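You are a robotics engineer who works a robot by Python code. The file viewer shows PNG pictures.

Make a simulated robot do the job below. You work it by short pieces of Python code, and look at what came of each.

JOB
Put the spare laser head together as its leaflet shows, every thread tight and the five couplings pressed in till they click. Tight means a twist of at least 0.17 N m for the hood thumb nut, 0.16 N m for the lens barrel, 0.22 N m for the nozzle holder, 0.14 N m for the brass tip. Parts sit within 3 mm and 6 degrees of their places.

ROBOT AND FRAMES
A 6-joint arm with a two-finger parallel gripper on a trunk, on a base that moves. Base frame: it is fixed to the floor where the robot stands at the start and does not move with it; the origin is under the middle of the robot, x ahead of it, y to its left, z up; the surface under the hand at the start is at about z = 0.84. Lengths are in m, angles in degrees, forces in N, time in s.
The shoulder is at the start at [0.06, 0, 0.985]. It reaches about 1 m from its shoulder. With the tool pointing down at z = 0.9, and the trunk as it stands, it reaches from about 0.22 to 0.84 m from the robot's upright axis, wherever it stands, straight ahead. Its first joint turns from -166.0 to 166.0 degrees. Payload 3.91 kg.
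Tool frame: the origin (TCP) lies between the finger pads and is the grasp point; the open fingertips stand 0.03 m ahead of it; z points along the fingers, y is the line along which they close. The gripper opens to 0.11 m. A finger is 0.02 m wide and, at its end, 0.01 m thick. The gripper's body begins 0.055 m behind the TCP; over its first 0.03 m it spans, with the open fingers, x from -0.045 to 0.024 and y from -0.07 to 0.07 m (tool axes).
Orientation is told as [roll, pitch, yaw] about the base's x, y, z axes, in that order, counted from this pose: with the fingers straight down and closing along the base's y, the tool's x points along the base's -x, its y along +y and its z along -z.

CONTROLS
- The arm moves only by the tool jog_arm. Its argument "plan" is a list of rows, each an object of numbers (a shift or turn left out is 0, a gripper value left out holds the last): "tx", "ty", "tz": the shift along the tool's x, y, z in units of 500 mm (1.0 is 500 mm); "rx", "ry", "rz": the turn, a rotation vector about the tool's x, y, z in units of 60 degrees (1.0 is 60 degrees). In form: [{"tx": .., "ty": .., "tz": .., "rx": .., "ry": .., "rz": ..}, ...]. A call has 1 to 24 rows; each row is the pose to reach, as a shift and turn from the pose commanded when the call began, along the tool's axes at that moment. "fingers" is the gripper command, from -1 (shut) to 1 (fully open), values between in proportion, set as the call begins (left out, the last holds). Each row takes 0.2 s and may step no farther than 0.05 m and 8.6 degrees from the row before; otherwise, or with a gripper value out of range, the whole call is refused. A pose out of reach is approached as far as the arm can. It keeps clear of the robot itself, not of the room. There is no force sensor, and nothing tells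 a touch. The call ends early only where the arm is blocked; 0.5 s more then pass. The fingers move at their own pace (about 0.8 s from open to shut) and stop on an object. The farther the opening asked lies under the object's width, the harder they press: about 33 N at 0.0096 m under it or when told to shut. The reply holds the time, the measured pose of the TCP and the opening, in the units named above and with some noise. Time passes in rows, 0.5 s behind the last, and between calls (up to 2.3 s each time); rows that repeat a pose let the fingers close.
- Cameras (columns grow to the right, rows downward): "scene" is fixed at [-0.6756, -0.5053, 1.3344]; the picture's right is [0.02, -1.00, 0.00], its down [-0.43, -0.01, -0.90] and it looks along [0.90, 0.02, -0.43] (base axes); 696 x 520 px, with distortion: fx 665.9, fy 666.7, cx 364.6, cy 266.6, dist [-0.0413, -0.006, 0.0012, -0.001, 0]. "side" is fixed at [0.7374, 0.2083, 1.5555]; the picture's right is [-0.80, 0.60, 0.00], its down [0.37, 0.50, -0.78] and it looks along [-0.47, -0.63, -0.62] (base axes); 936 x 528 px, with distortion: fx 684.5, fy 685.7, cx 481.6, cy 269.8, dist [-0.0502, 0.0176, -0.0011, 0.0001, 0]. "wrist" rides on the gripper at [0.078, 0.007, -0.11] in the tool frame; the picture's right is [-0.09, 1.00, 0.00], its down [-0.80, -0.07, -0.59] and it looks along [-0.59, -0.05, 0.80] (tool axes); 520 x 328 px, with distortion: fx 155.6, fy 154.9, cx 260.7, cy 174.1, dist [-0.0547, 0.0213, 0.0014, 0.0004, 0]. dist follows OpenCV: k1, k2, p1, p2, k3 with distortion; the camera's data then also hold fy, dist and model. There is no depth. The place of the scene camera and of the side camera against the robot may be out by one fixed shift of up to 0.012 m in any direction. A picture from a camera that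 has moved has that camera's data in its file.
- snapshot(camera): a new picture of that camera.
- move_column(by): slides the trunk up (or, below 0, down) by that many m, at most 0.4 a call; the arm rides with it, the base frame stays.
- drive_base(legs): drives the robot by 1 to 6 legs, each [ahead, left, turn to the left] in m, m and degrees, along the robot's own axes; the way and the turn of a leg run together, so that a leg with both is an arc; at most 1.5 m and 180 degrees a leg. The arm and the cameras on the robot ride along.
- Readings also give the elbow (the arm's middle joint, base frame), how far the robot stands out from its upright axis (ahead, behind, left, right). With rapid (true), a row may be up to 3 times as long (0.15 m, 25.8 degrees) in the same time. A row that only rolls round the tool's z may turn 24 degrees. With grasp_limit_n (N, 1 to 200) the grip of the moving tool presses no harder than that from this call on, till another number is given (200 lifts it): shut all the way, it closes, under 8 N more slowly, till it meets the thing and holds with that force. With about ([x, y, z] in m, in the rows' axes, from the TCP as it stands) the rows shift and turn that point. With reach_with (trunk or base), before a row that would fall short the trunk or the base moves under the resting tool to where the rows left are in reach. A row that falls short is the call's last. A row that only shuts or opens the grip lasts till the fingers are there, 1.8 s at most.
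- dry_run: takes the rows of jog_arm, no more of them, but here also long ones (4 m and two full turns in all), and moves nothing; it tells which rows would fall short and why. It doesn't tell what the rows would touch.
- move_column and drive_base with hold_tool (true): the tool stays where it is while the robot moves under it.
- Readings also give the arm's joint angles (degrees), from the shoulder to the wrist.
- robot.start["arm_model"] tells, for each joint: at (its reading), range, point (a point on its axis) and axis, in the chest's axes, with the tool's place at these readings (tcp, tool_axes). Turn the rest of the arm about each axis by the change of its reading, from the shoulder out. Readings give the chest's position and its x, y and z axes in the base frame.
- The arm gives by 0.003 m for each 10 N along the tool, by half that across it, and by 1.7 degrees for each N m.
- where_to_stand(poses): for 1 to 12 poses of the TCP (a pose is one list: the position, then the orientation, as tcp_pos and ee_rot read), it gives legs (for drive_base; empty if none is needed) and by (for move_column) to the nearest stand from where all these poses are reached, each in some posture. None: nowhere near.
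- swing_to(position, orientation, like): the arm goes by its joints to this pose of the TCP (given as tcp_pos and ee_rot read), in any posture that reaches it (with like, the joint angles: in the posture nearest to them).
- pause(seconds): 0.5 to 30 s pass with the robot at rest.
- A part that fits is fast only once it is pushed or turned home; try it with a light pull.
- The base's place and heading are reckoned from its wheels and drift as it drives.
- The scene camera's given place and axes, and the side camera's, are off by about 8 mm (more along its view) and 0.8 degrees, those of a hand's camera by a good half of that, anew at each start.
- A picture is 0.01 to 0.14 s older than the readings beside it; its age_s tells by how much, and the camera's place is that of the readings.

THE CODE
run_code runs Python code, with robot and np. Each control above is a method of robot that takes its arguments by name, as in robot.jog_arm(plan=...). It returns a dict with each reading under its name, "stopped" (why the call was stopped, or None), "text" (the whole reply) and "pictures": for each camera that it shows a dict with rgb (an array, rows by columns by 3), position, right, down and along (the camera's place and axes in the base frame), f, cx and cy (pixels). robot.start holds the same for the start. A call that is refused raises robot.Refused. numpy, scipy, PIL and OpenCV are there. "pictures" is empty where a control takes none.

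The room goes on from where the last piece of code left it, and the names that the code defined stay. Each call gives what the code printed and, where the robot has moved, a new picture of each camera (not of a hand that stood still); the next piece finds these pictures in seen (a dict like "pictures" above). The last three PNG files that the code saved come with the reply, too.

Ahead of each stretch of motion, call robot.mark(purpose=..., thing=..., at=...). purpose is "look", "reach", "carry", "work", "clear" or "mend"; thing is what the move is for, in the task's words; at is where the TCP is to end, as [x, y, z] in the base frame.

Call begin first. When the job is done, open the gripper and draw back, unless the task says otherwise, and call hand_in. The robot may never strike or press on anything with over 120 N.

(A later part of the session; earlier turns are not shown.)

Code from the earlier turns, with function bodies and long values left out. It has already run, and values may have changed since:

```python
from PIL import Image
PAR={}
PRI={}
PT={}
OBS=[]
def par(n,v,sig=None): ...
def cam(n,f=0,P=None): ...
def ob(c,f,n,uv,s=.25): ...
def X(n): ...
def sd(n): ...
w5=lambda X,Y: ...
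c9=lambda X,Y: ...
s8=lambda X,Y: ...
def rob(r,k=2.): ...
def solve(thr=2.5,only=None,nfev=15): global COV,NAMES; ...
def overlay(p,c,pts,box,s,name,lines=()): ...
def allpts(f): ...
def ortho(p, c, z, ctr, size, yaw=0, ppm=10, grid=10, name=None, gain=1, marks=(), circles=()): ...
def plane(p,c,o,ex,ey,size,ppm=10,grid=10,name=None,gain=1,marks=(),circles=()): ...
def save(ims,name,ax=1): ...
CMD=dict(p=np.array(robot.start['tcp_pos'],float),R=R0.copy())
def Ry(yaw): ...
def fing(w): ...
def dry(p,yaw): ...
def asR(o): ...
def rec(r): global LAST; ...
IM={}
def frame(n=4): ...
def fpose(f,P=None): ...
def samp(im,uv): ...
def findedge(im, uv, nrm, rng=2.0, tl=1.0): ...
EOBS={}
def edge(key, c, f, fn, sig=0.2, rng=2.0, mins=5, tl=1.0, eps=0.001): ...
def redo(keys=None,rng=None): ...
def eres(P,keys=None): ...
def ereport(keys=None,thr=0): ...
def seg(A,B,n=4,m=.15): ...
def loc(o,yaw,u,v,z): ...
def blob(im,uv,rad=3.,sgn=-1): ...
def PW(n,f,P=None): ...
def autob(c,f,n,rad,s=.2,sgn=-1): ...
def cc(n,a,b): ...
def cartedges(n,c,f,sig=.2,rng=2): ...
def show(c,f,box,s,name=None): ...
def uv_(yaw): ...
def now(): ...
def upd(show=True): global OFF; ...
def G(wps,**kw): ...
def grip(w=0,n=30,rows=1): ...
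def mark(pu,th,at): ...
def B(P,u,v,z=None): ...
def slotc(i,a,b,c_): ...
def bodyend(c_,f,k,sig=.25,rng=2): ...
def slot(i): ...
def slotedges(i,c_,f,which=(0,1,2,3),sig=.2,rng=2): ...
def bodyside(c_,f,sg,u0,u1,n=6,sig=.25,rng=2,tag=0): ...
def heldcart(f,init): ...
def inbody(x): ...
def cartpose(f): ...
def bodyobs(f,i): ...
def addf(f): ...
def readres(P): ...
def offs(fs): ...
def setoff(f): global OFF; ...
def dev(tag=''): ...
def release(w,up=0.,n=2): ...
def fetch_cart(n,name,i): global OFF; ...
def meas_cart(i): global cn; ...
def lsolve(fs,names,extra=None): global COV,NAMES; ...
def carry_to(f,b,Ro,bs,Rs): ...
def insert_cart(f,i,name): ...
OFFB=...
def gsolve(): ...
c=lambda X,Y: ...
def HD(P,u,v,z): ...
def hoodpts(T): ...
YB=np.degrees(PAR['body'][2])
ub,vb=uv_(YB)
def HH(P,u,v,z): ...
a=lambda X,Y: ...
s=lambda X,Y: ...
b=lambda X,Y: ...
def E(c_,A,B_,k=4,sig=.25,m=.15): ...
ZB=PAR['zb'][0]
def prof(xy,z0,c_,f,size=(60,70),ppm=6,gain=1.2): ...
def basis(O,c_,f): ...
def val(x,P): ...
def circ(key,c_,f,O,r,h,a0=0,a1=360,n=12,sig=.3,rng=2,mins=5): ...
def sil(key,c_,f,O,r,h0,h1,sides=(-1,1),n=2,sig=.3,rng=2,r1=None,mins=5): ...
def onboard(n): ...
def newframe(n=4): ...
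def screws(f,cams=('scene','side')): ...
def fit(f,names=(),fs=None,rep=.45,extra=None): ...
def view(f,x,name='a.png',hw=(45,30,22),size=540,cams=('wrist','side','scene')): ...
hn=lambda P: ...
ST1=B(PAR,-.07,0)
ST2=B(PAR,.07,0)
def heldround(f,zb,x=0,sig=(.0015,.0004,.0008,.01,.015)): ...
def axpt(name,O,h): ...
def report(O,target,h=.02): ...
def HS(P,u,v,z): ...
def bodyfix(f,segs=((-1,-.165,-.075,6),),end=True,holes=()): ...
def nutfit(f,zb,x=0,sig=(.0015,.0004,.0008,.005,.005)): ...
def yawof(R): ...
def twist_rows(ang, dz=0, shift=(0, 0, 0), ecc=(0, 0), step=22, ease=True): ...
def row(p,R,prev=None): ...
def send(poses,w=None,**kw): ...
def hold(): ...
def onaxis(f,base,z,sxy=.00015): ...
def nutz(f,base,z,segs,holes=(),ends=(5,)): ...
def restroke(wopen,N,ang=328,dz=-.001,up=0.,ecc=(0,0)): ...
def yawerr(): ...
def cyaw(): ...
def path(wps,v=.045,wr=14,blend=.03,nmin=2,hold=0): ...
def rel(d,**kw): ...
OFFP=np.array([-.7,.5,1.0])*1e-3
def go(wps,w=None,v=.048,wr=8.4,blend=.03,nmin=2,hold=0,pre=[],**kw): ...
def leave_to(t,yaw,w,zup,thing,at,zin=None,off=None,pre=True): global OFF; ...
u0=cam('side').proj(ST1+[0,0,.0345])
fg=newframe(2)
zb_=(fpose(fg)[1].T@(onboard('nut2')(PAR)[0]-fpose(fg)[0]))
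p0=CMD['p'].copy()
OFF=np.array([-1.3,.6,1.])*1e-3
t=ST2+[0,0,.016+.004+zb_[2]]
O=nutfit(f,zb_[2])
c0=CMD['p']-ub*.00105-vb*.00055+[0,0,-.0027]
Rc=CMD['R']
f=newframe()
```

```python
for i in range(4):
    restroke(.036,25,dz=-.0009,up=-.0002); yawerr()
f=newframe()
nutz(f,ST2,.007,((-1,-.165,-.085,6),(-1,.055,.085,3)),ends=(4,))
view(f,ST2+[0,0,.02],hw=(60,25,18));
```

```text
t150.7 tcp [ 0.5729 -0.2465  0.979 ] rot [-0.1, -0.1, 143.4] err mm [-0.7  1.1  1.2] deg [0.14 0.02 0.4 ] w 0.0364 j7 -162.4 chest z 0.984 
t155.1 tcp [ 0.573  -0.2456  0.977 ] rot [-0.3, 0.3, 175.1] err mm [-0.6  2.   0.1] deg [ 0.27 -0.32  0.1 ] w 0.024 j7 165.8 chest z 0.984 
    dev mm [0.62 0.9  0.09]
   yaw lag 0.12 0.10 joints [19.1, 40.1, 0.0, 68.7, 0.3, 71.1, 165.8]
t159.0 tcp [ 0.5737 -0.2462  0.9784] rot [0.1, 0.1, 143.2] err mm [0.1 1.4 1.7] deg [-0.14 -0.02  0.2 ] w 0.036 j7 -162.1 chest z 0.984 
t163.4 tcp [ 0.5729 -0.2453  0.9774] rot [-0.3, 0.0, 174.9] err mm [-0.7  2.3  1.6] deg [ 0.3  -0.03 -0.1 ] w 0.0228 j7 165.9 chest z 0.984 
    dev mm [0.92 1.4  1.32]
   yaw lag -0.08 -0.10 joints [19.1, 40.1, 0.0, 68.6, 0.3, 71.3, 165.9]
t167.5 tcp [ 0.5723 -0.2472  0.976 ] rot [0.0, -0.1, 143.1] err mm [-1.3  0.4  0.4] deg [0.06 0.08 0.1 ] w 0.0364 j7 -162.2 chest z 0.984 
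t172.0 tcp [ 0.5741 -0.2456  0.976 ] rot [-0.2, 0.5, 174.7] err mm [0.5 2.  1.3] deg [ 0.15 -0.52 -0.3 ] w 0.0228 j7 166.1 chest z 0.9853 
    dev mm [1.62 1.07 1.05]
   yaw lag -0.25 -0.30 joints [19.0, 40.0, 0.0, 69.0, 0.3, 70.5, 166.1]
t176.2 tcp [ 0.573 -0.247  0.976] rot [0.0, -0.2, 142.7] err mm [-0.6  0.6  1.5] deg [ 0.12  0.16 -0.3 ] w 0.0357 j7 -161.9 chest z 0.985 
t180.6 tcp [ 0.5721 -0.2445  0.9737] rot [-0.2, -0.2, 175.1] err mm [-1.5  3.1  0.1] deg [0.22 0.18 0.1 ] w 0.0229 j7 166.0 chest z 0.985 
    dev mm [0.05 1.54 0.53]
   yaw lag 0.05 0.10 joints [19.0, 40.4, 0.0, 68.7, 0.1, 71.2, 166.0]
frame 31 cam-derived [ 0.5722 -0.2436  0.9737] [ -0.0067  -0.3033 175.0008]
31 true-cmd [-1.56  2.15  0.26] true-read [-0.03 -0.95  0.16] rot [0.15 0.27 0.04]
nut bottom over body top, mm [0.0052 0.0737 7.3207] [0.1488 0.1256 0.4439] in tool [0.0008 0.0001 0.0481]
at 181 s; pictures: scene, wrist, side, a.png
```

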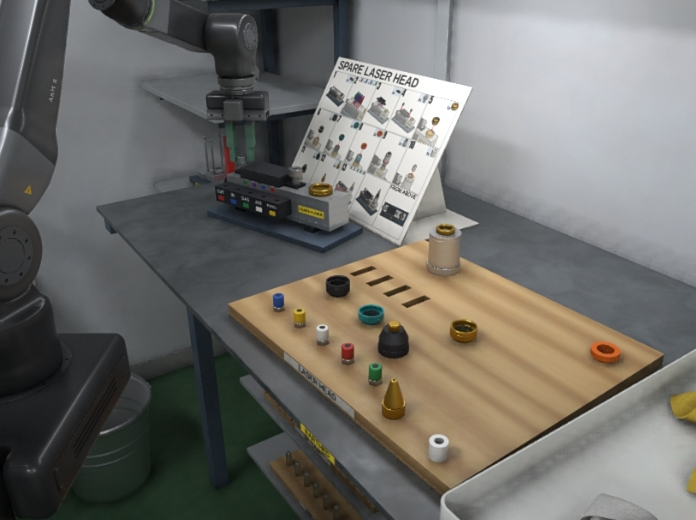

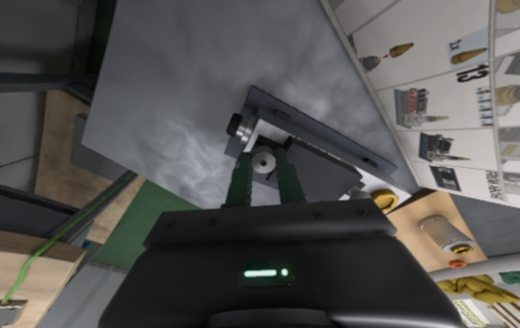

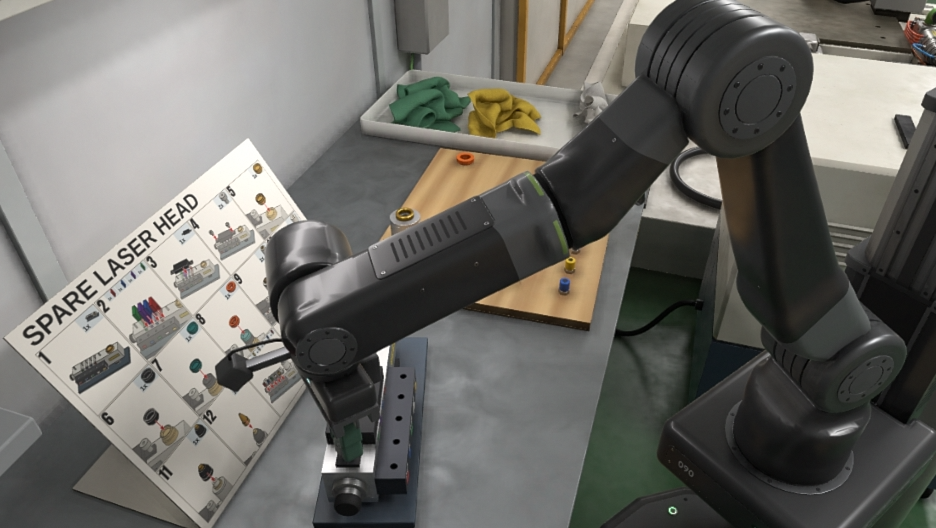

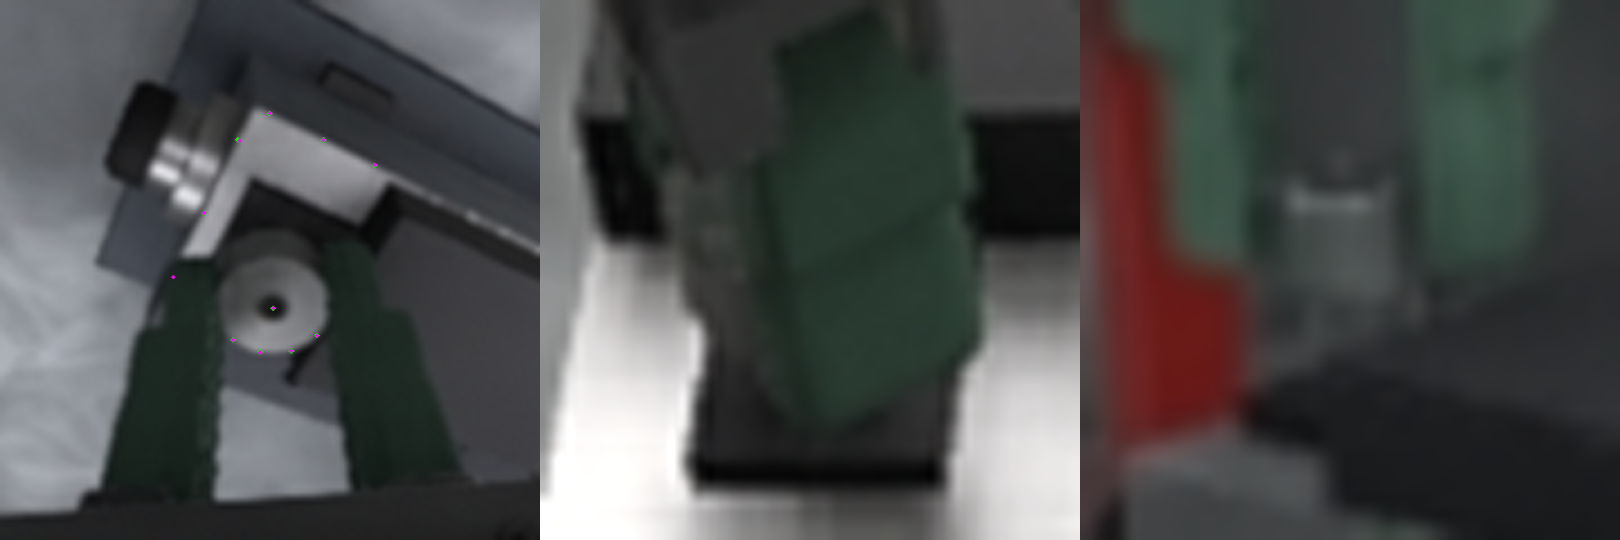

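```python
send(hold()+twist_rows(-328,.0002,step=23.5),.036)
send(hold()+twist_rows(235,-.0005,step=20),0,grasp_limit_n=200); yawerr(); print(cyaw())
fa=newframe(6)
send(twist_rows(40,0,step=12)); yawerr()
fb=newframe(6)
u0=cam('side').proj(ST2+[0,0,.035])
for k in(fa,fb): print(k,blob(IM[k]['side']['rgb'],u0,4.5))
print([cam('side').proj(ST2+[0,0,.0283+z]) for z in(.006,.007)])
save([view(k,ST2+[0,0,.026],None,hw=(25,20,14),size=480) for k in(fa,fb)],'a.png',0)
```

```text
t184.7 tcp [ 0.573  -0.2463  0.9758] rot [0.0, 0.2, 143.4] err mm [-0.6  1.3  2. ] deg [-0.12 -0.16  0.4 ] w 0.0358 j7 -162.4 chest z 0.985 
t188.4 tcp [ 0.5735 -0.2472  0.9741] rot [-0.2, 0.1, -91.8] err mm [-0.1  0.4  0.8] deg [0.11 0.2  0.2 ] w 0.0236 j7 72.8 chest z 0.985 
   yaw lag 0.31 0.20 joints [19.0, 40.4, 0.0, 68.7, -0.1, 71.0, 72.8]
-91.99999999999999
frame 32 cam-derived [ 0.5733 -0.2462  0.9738] [ -0.0908   0.0288 -91.7334]
t189.7 tcp [ 0.5717 -0.2466  0.9735] rot [-0.2, -0.1, -131.4] err mm [-1.9  1.   0.2] deg [0.06 0.22 0.6 ] w 0.0241 j7 112.5 chest z 0.985 
   yaw lag 0.53 0.60 joints [19.0, 40.4, 0.0, 68.8, 0.0, 71.0, 112.5]
frame 33 cam-derived [ 0.5722 -0.2458  0.9729] [  -0.046     0.0439 -131.5158]
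32 [344.842  438.3503]
33 [344.8287 438.3149]
[array([344.8728, 438.8473]), array([344.754 , 438.2586])]
at 190 s; pictures: scene, wrist, side, a.png
```

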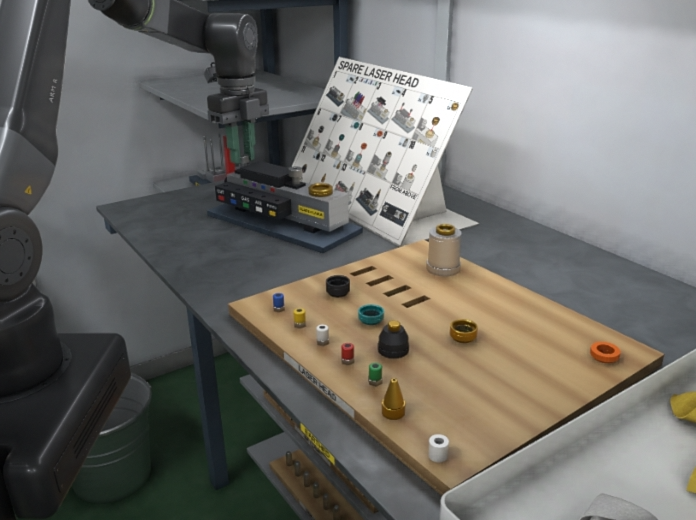

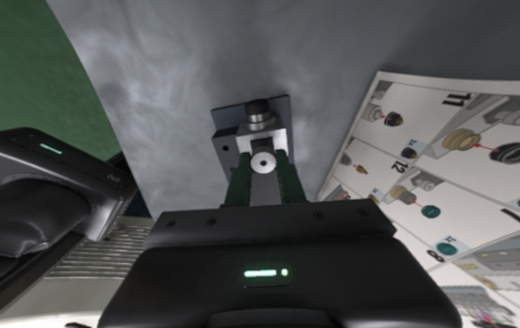

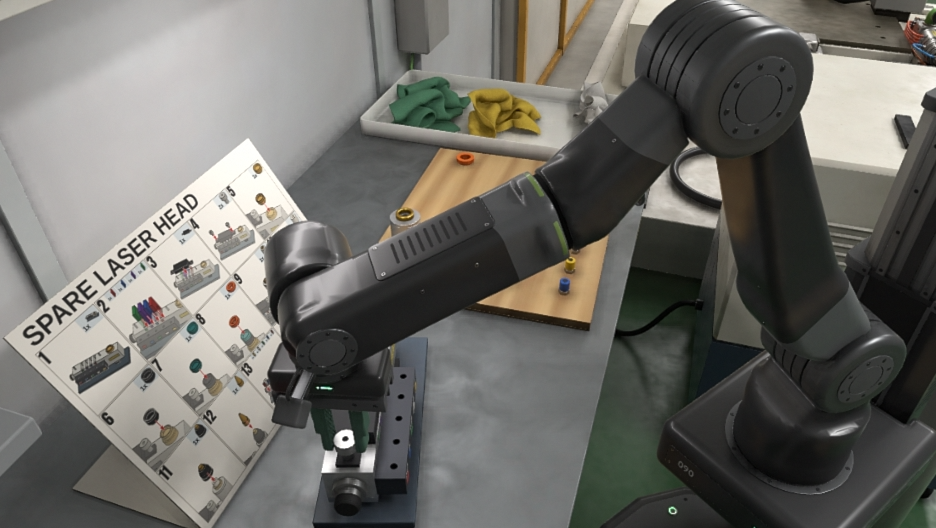

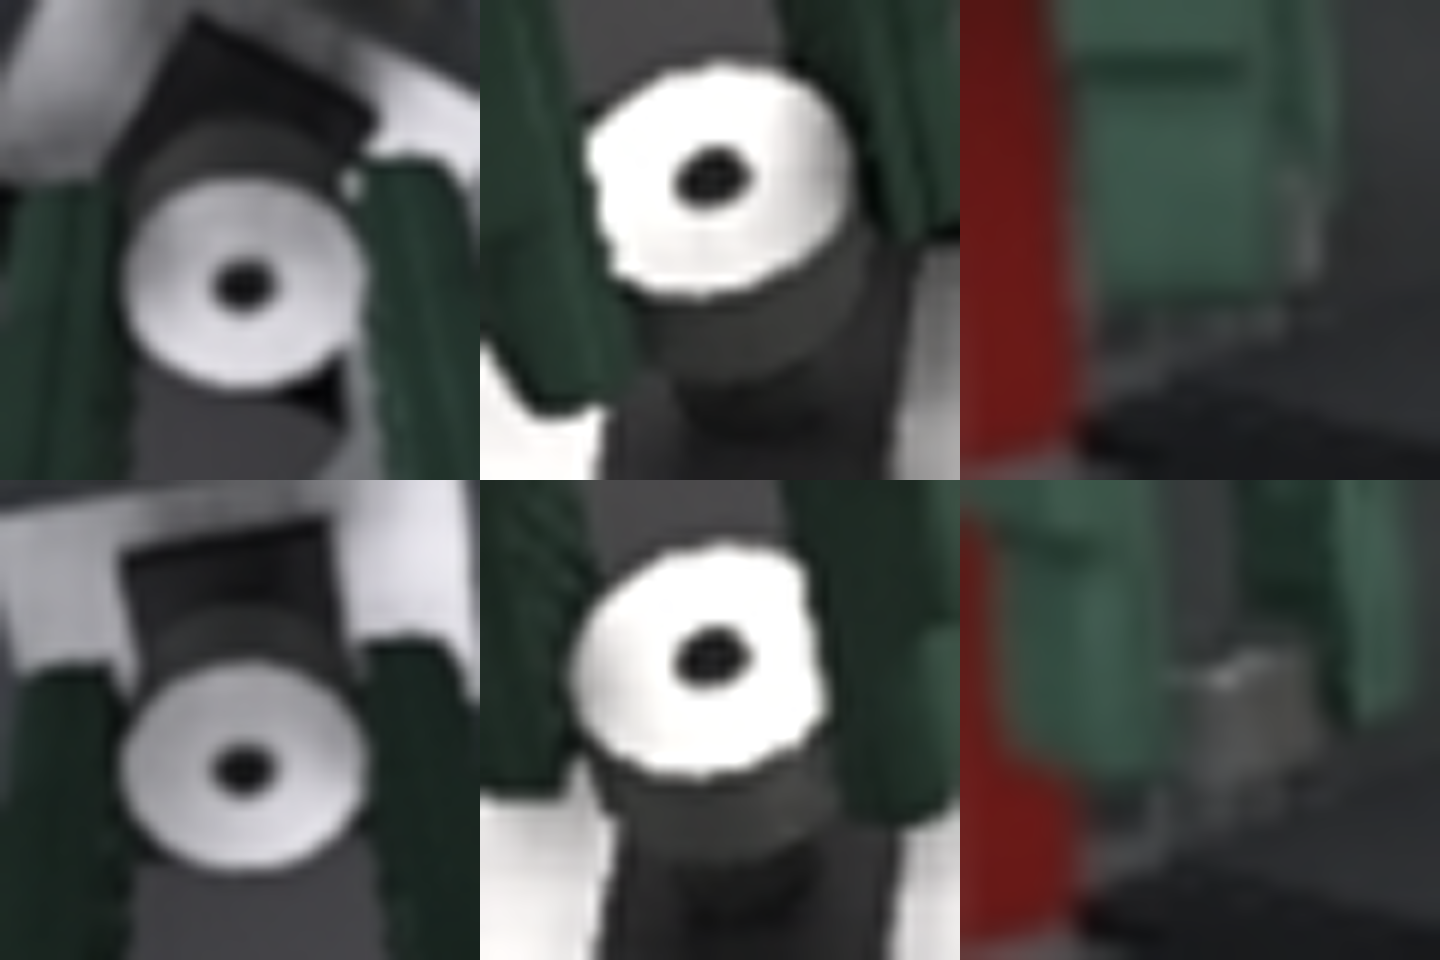

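```python
zb0=PAR['zbody'][0]
BO=B(PAR,-.130,0)
ims=[]
for z in(.012,.008):
    ims.append(np.concatenate([ortho(IM[k][c_],cam(c_,k),zb0+z,BO,(56,56),YB,7,circles=[(0,0,15.5),(0,0,21.5)]) for c_,k in(('wrist',3),('wrist',18),('wrist',19),('side',27))],1))
save(ims,'a.png',0)
```

```text
at 190 s; pictures: a.png
```

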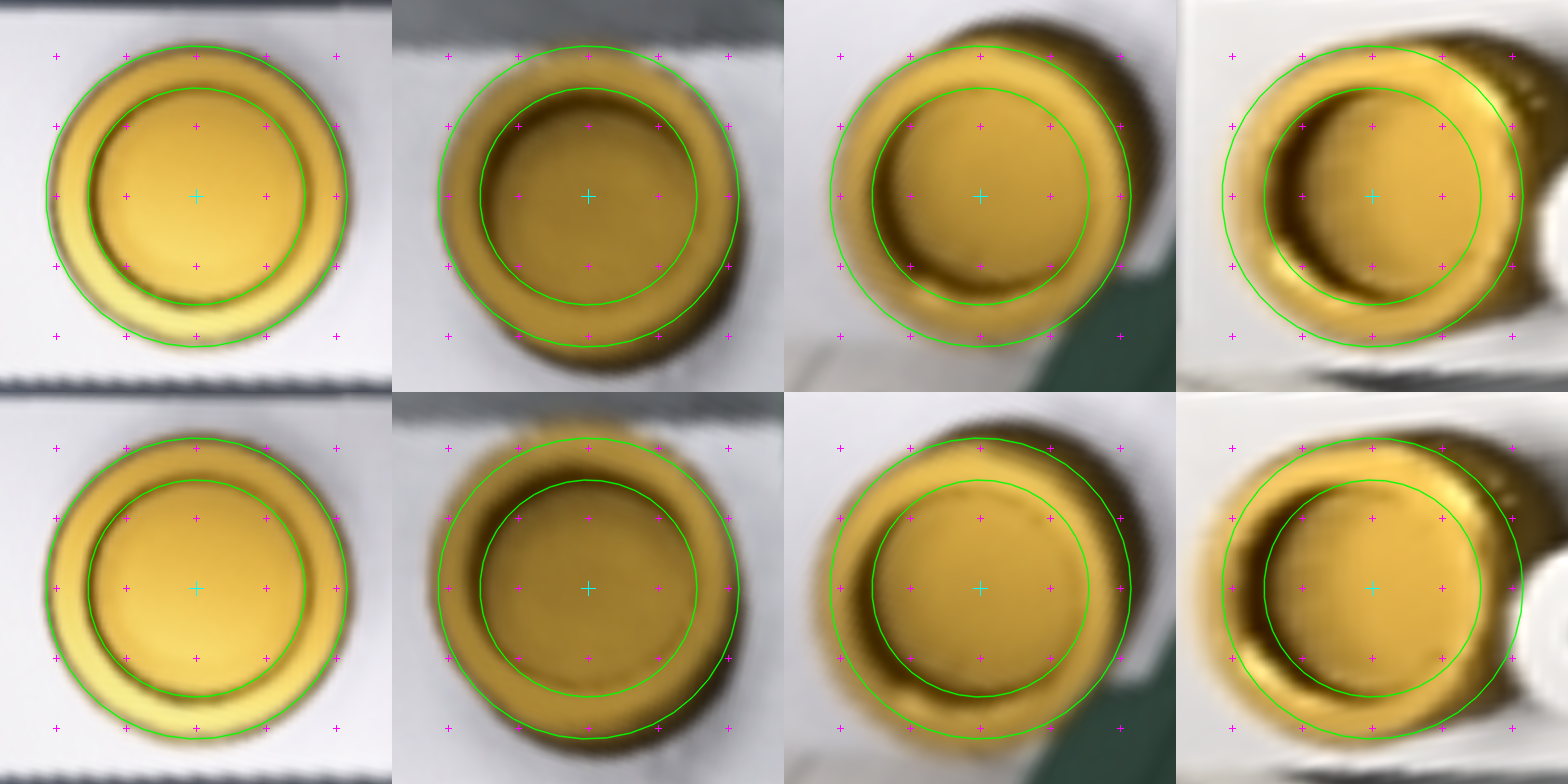

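```python
BO=B(PAR,-.1295,0)
t=np.r_[X('gold')[:2],ZB+.016+.038]
leave_to(t,-126,.052,1.02,'gold lens cell',t-[0,0,.0175],zin=.985)
f=newframe(); screws(f)
def ringob(f,O,r,h,cams=('wrist','side','scene'),hs=.0045,rng=2.5,top=True,arcs=None):
    for c_ in cams:
        if c_=='wrist':
            for i,(a0,a1) in enumerate(arcs or [(115,245)]): circ(('far',i),c_,f,O,r,lambda P:val(h,P)-.0004,a0,a1,7,.3,rng)
            circ('near',c_,f,O,r,hs,-50,50,5,.4,rng)
        else: sil('wall',c_,f,O,r,hs+.002,val(h,PAR)-.002,sig=.3,rng=rng)
par('rr',[.0178],.001); par('hgold',[.016],.002)
O=onboard('gold'); ringob(f,O,lambda P:P['rr'][0],lambda P:P['hgold'][0])
fit(f,['rr','hgold','gold'],extra=lambda P:(P['gold'][:2]-np.array([.0666,-.6215]))/.0006); print(PAR['rr'],PAR['hgold'],PAR['gold']); view(f,X('gold'),hw=(40,30,35));
```

```text
t195.1 tcp [ 0.0673 -0.621   0.9103] rot [-0.1, 0.3, -126.1] err mm [ 0.   1.  -0.3] deg [ 0.3 -0.1 -0.1] w 0.0517 j7 42.7 chest z 0.9855 
    dev mm [ 1.68  0.16 -1.89]
frame 34 cam-derived [ 0.0689 -0.6221  0.9089] [   0.0362    0.3119 -126.0487]
   (('far', 0), 'wrist', 34) 7 mean -0.01 rms 0.69
   (('wall', -1), 'scene', 34) 1 mean 0.56 rms 0.56
34 true-cmd [ 1.3   0.3  -0.21] true-read [ 1.27 -0.66  0.1 ] rot [ 0.28 -0.14 -0.04]
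[0.0182] [0.0124] [ 0.0662 -0.6209  0.886 ]
at 195 s; pictures: scene, wrist, side, a.png
```

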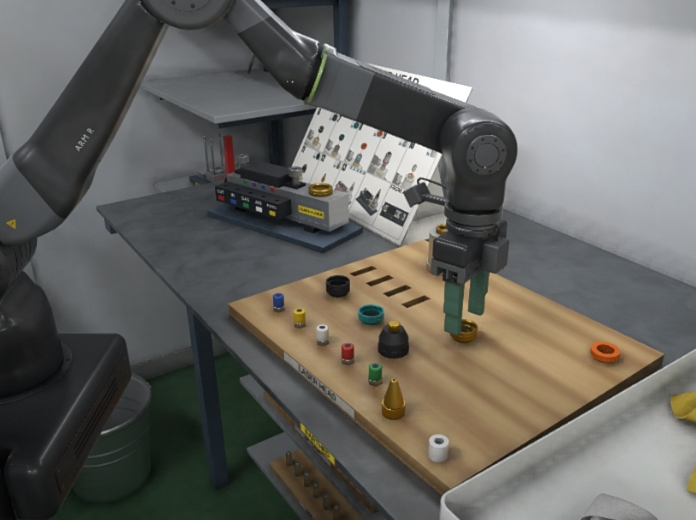

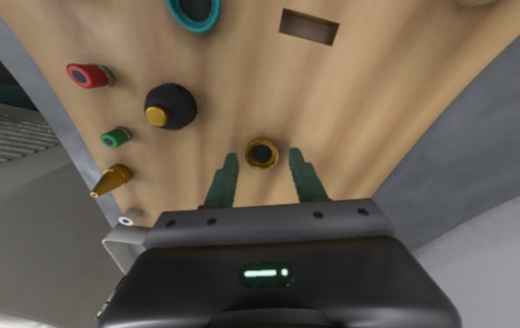

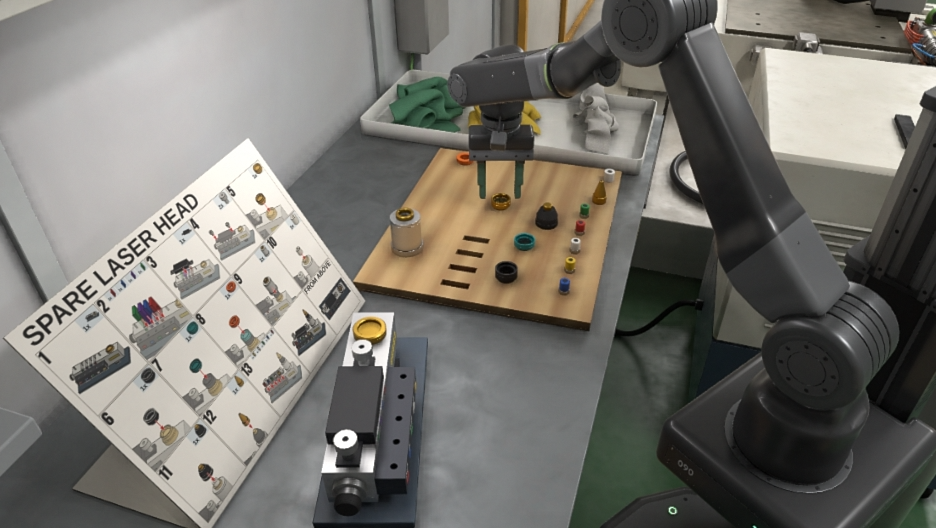

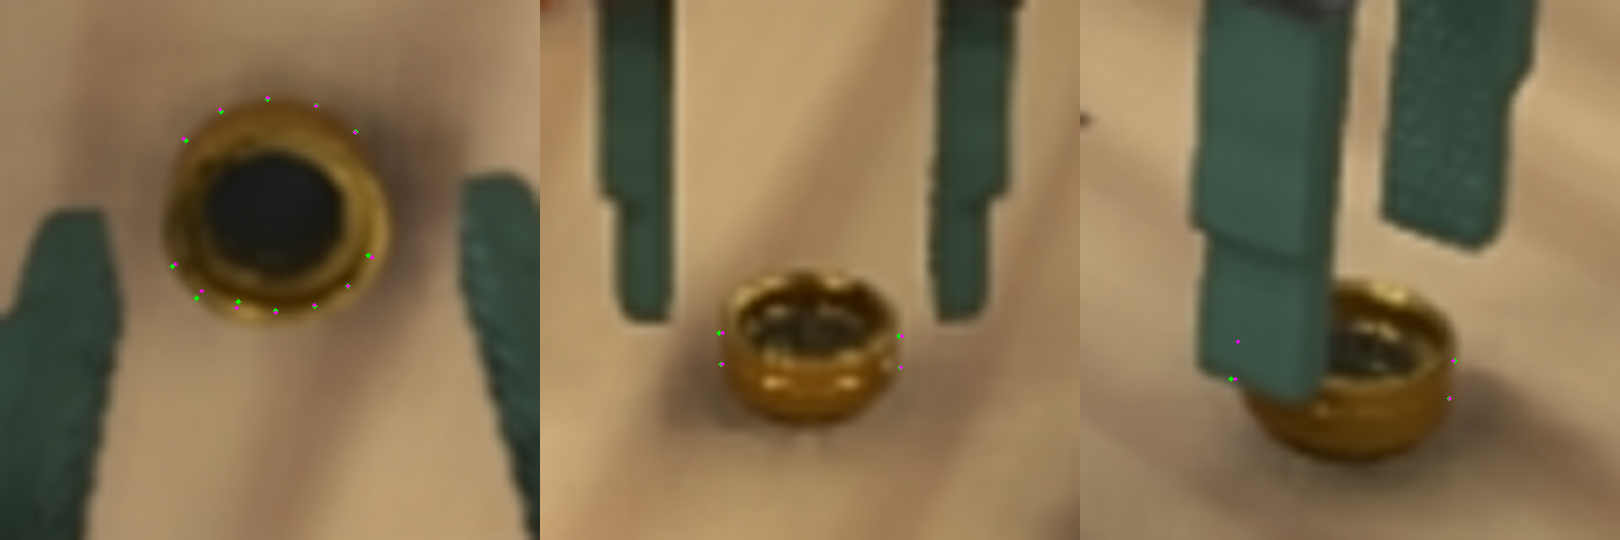

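```python
def drop(f,pred=lambda k:True):
    for k in list(EOBS):
        if k[2]==f and pred(k): EOBS.pop(k)
drop(34); PAR['gold'][:]=[.0666,-.6215,.8736]
print(autob('wrist',34,'cgreen',4,.4),autob('wrist',34,'cred',8,.5),autob('wrist',34,'ceramic',3,.5))
fit(34)
save([np.concatenate([ortho(IM[k][c_],cam(c_,k),ZB+z,X('gold'),(56,56),YB,7,circles=[(0,0,15.3),(0,0,17.8),(0,0,12)]) for c_,k in(('wrist',34),('side',34),('scene',33))],1) for z in (.0155,.0105)],'a.png',0)
print([o[:3] for o in OBS if o[1]==34])
```

```text
[1.04 0.64] [0.54 0.51] [-0.38 -0.59]
34 true-cmd [ 1.17  0.56 -0.14] true-read [ 1.14 -0.4   0.16] rot [ 0.3  -0.12 -0.06]
[('scene', 34, 'bs-2'), ('side', 34, 's+2'), ('side', 34, 's+1'), ('side', 34, 's-1'), ('side', 34, 's-2'), ('wrist', 34, 'cgreen'), ('wrist', 34, 'cred'), ('wrist', 34, 'ceramic')]
at 195 s; pictures: a.png
```

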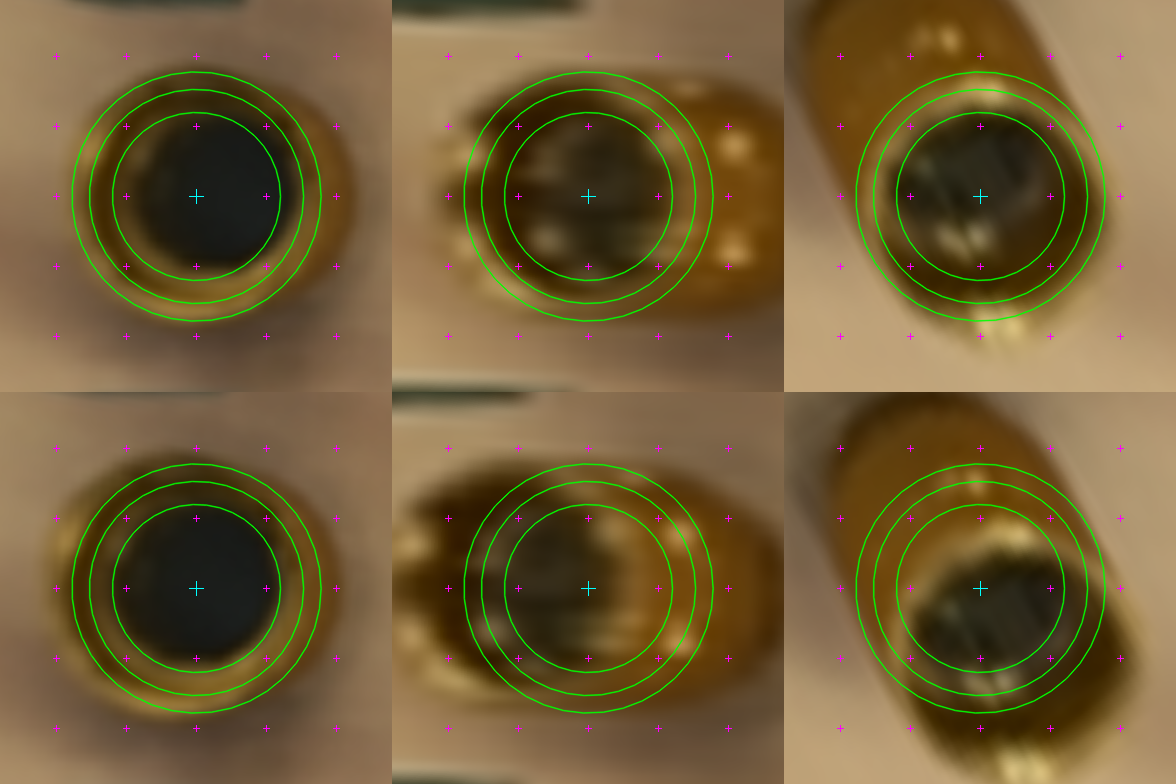

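```python
setoff(34)
t=np.r_[X('gold')[:2],ZB+.0368]+vb*.0003
G([(t,-126)],v=.01); dev(); grip(0,15); dev()
fg=newframe(3); screws(fg); fit(fg); zb_=(fpose(fg)[1].T@(onboard('gold')(PAR)[0]-fpose(fg)[0])); print('grasp',zb_)
def carry(t,yaw,zmid,thing,at,off=None,lead=(0,0)):
    global OFF
    p0=CMD['p'].copy(); OFF=OFFB if off is None else off; mark('carry',thing,at)
    go([(p0+[0,0,.025],cyaw()),(np.r_[p0[:2]+lead,zmid],None),(np.r_[t[:2]-OFF[:2],zmid],None),(t-OFF,yaw)],blend=.035); dev()
OFFB=np.array([-1.2,.8,.8])*1e-3
t=BO+[0,0,.0155+zb_[2]]
carry(t,-126,1.005,'gold lens cell',t-[0,0,.008],lead=(.02,.03))
f=newframe(); screws(f)
save([show('wrist',f,(190,40,350,220),5)[:900], show('side',f,(330,255,410,368),8)[:900]],'a.png')
```

```text
OFF [ 1.1723  0.5612 -0.1437]
t196.1 tcp [ 0.0643 -0.6202  0.8955] rot [-0.1, 0.3, -126.1] err mm [-0.9  1.7  0.9] deg [ 0.3 -0.1 -0.1] w 0.0517 j7 42.4 chest z 0.9855 
    dev mm [-1.59  1.6   0.14]
t198.0 tcp [ 0.0653 -0.6196  0.8949] rot [0.1, 0.2, -126.0] err mm [0.1 2.3 0.3] deg [ 0.1 -0.2 -0. ] w 0.0348 j7 42.4 chest z 0.9855 
    dev mm [-0.89  2.09 -0.51]
frame 35 cam-derived [ 0.0653 -0.6194  0.8927] [   0.2326    0.1664 -126.0349]
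35 true-cmd [0.29 1.82 0.18] true-read [ 0.18 -0.46 -0.16] rot [ 0.08 -0.2   0.  ]
grasp [-0.0006  0.0017  0.0371]
t201.9 tcp [ 0.4581 -0.4049  0.9706] rot [0.1, 0.1, -126.0] err mm [1.8 2.6 0.3] deg [ 0.02 -0.14 -0.  ] w 0.0348 j7 86.9 chest z 0.9843 
    dev mm [ 2.62  1.93 -0.16]
frame 36 cam-derived [ 0.457  -0.4052  0.971 ] [   0.2606    0.1289 -125.989 ]
at 202 s; pictures: scene, wrist, side, a.png
```

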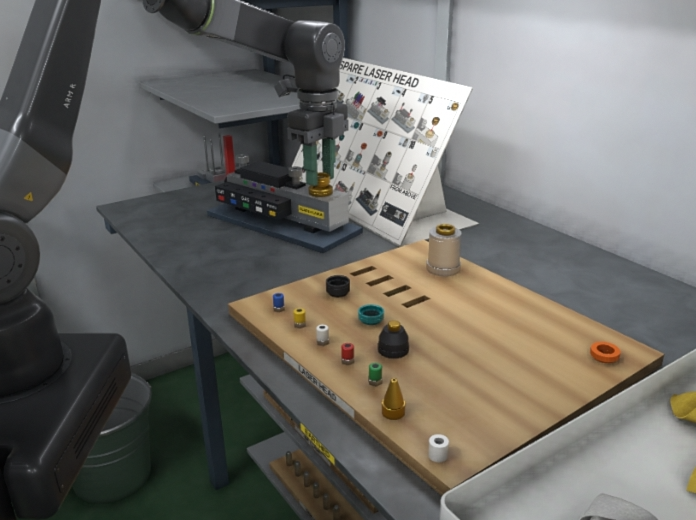

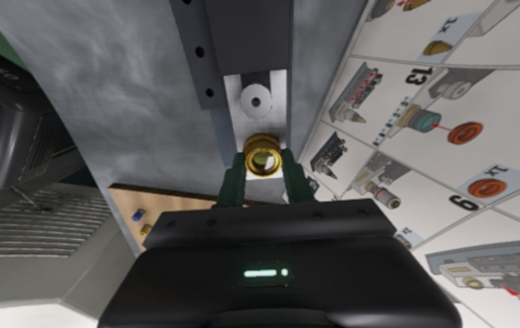

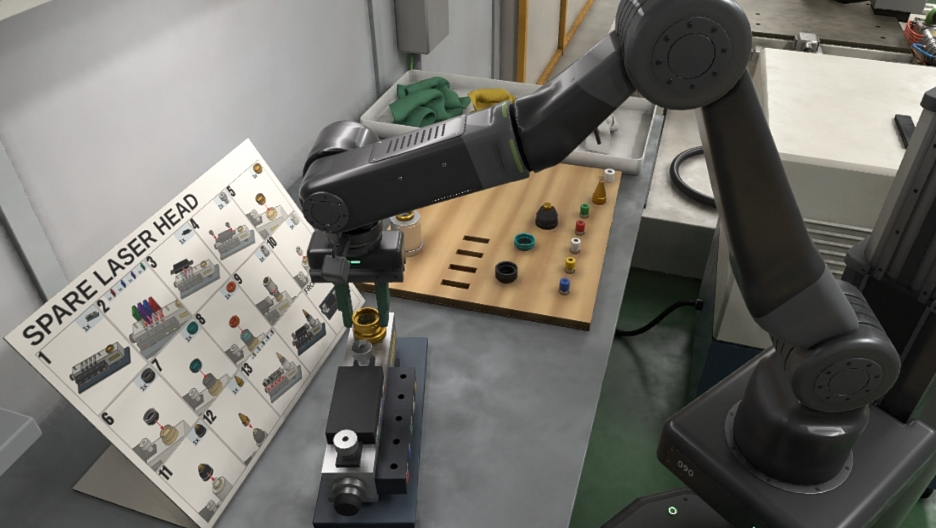

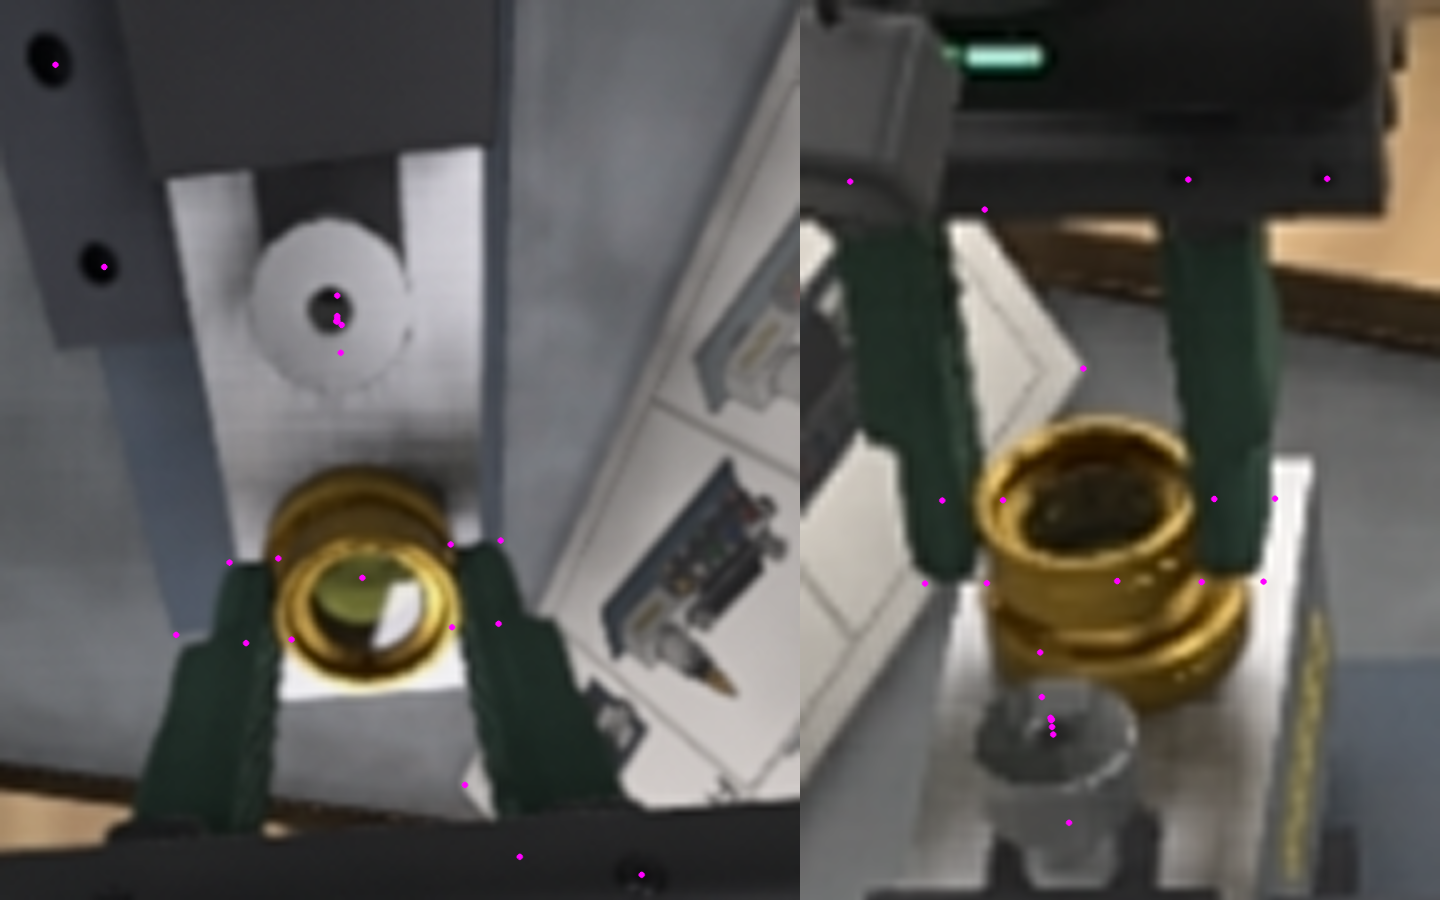

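```python
for n in list(PT):
    if n.startswith('top') or n.startswith('hk') or n in('hA','hB'): PT['_'+n]=PT[n]
def show(c,f,box,s,name=None):
    im=overlay(IM[f][c],cam(c,f),[PW(n,f) for n in PT if n[0]!='_' and not n.startswith(('top','hk','tip-','tip+'))],box,s,None)
    if name: Image.fromarray(im).save(name)
    return im
PT['N1']=('w',lambda P,w:B(P,-.07,0,P['zbody'][0]+.035))
def bossfix(f):
    for n,rad in(('h_y',6),('h_w',7),('N1',6.5)): print(n,autob('wrist',f,n,rad,.2),end=' ')
    bodyside('wrist',f,-1,-.11,-.06,4,.25,2.5); bodyside('wrist',f,1,-.11,-.06,4,.25,2.5)
f=36; bossfix(f)
O=heldround(f,zb_[2],sig=(.0015,.0004,.0006,.004,.01))
circ('far','wrist',f,O,.0178,.0158,150,210,5,.4,2.5); circ('sidefar','side',f,O,.0178,.0158,135,225,5,.3,2.5); sil('wall','side',f,O,.0178,.006,.012,(-1,)); sil('wall','scene',f,O,.0178,.006,.014,(1,))
circ('near','side',f,O,.0178,.0045,-40,40,4,.5,2)
fit(f,['hr%d'%f]); print(PAR['hr%d'%f],sd('hr%d'%f)); report(O,BO+[0,0,.0115]); view(f,BO+[0,0,.02],hw=(32,28,20));
o,ax=O(PAR)
save([ortho(IM[f][c_],cam(c_,f),o[2]+.016,o,(56,56),YB,8,circles=[(0,0,15.3),(0,0,17.8)]) for c_ in('wrist','side','scene')],'b.png')
```

```text
h_y [-1.2  -0.48] h_w [-1.5  -0.89] N1 [-1.32 -1.4 ]    (('bside', -1, 0), 'wrist', 36) 4 mean 0.17 rms 0.54
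   ('sidefar', 'side', 36) 5 mean 0.15 rms 0.46
  out wrist N1 [-0.0458  0.4541]
36 true-cmd [0.82 0.9  0.57] true-read [-1.01 -1.73  0.26] rot [-0.01 -0.21  0.01]
[ 0.0007 -0.0003  0.0378  0.      0.002 ] [0.0003 0.0002 0.0004 0.004  0.0093]
bottom [ 2.0537 -1.3758  3.1   ] tilt deg (u,v) [-0.23  0.18]
at 202 s; pictures: a.png, b.png
```

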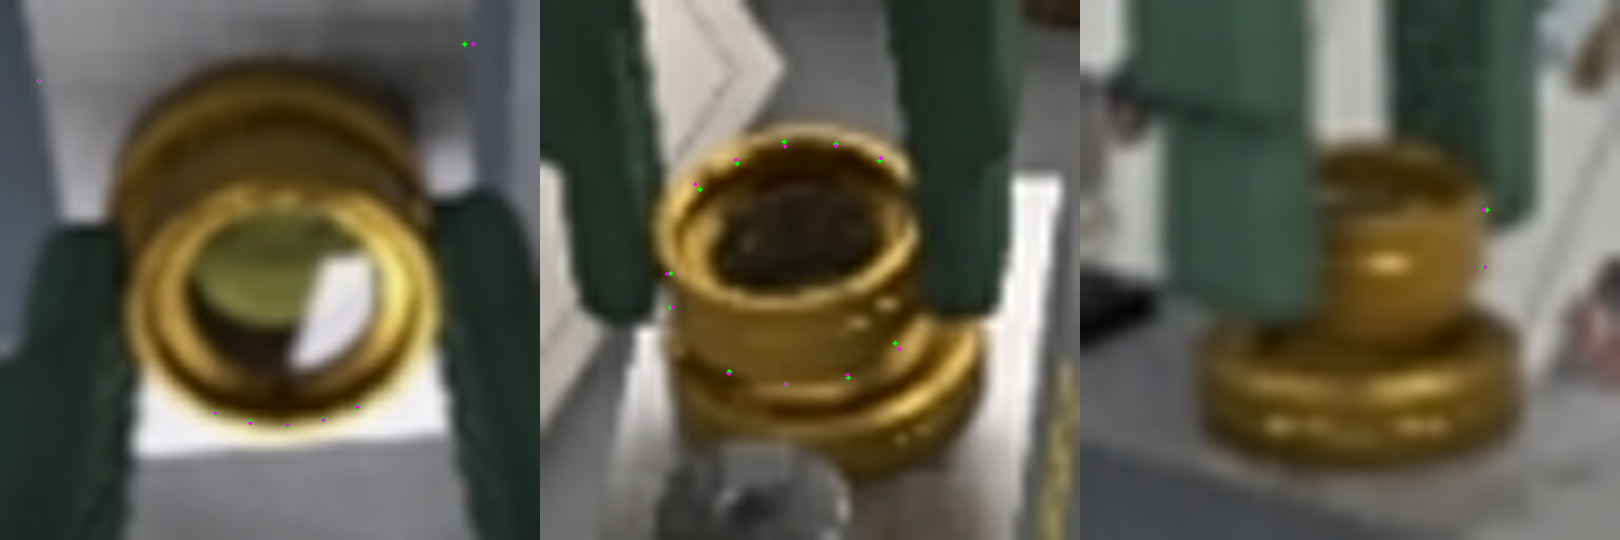

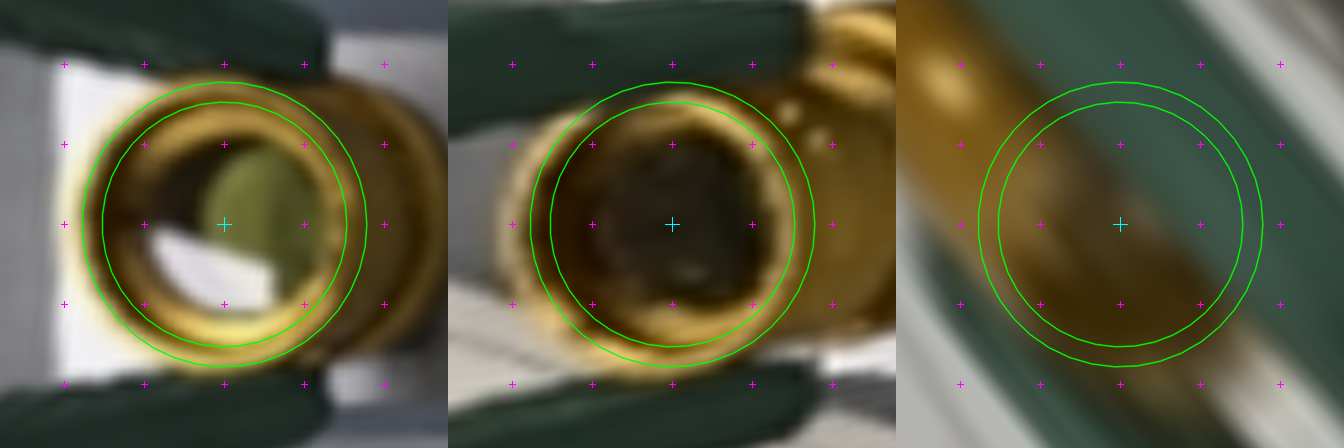

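```python
o,ax=O(PAR); c_top=o+[0,0,.016]
drop(f,lambda k:k[0] in('far','sidefar','near'))
PAR['hgold'][0]=.017; PRI['hgold']=(np.array([.017]),np.array([.001])); PRI['hr36']=(np.array([0,0,.0371,0,0]),np.array([.0015,.0004,.0004,.003,.005]))
PT['topg']=('w',lambda P,w,O=O:O(P)[0]+O(P)[1]*P['hgold'][0])
ob('side',f,'topg',cam('side').proj(c_top-ub*.0033-vb*.0005),.25); ob('wrist',f,'topg',cam('wrist',f).proj(c_top-ub*.0022),.3)
fit(f,['hr36','hgold']); print(PAR['hr36'],sd('hr36'),PAR['hgold']); report(O,BO+[0,0,.0115])
o,ax=O(PAR)
save([ortho(IM[f][c_],cam(c_,f),o[2]+PAR['hgold'][0],o,(56,56),YB,8,circles=[(0,0,15.3),(0,0,17.8)]) for c_ in('wrist','side')]+[prof(BO,zb0+.02,'scene',f,(56,56),8)],'b.png')
```

```text
(('bside', -1, 0), 'wrist', 36) 4 mean 0.15 rms 0.54
  out wrist N1 [-0.0479  0.466 ]
36 true-cmd [0.83 0.91 0.63] true-read [-0.99 -1.71  0.32] rot [-0.02 -0.21  0.01]
[ 0.0002 -0.0002  0.037  -0.0001  0.0003] [0.0004 0.0002 0.0004 0.003  0.005 ] [0.0176]
bottom [ 1.5106 -1.4674  3.951 ] tilt deg (u,v) [-0.13  0.19]
at 202 s; pictures: b.png
```

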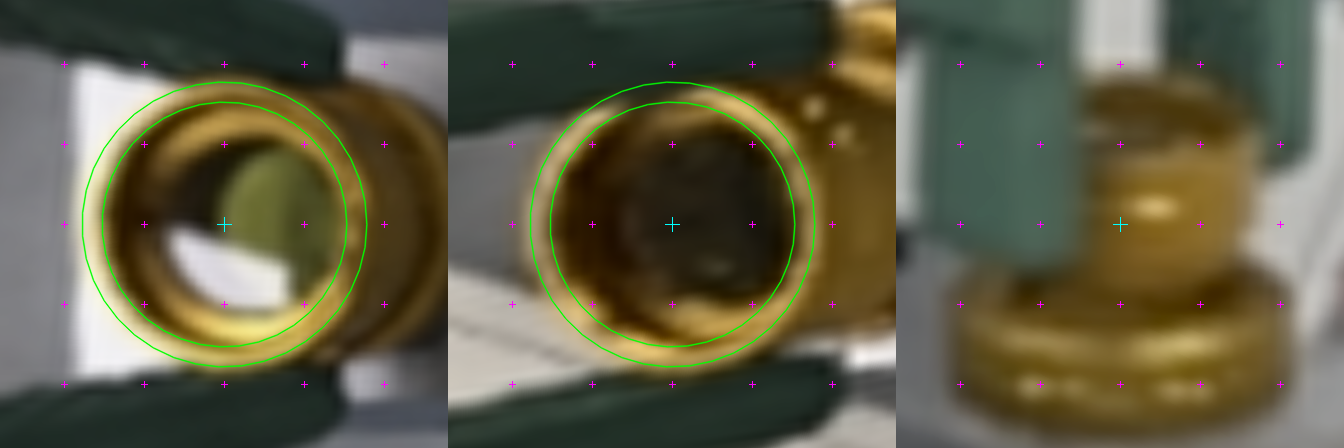

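```python
setoff(36)
c0=CMD['p']-ub*.0015+vb*.00147+[0,0,-.00395]; Rc=CMD['R']   # spigot level with the boss top
send([(c0+[0,0,z],Rc) for z in(.0025,.0005,-.002,-.0045,-.006)]); dev()
f=newframe(); screws(f); bossfix(f); fit(f)
p,R=fpose(f); b=p+R@PAR['hr36'][:3]; print('ring bottom',inbody(b)-inbody(BO))
save([ortho(IM[f][c_],cam(c_,f),b[2]+PAR['hgold'][0],BO,(56,56),YB,8,circles=[(0,0,15.3),(0,0,17.8)]) for c_ in('wrist','side')]+[prof(BO,zb0+.02,'scene',f,(56,56),8)],'b.png')
```

```text
OFF [0.8333 0.9125 0.6332]
t203.0 tcp [ 0.4546 -0.4061  0.9639] rot [0.2, 0.3, -126.0] err mm [0.4 1.8 3.6] deg [ 0.13 -0.34 -0.  ] w 0.0348 j7 86.6 chest z 0.9844 
    dev mm [-0.36  1.3   2.46]
frame 37 cam-derived [ 0.4544 -0.4057  0.9627] [   0.4179    0.2684 -126.0336]
h_y [-0.36 -1.4 ] h_w [-0.39 -1.77] N1 [-0.27 -2.5 ]   out wrist N1 [-0.1365  0.4024]
37 true-cmd [-0.04  0.65  3.1 ] true-read [-0.43 -1.12 -0.46] rot [ 0.03 -0.39 -0.01]
ring bottom [-0.6222  0.4793  7.9718]
at 203 s; pictures: scene, wrist, side, b.png
```

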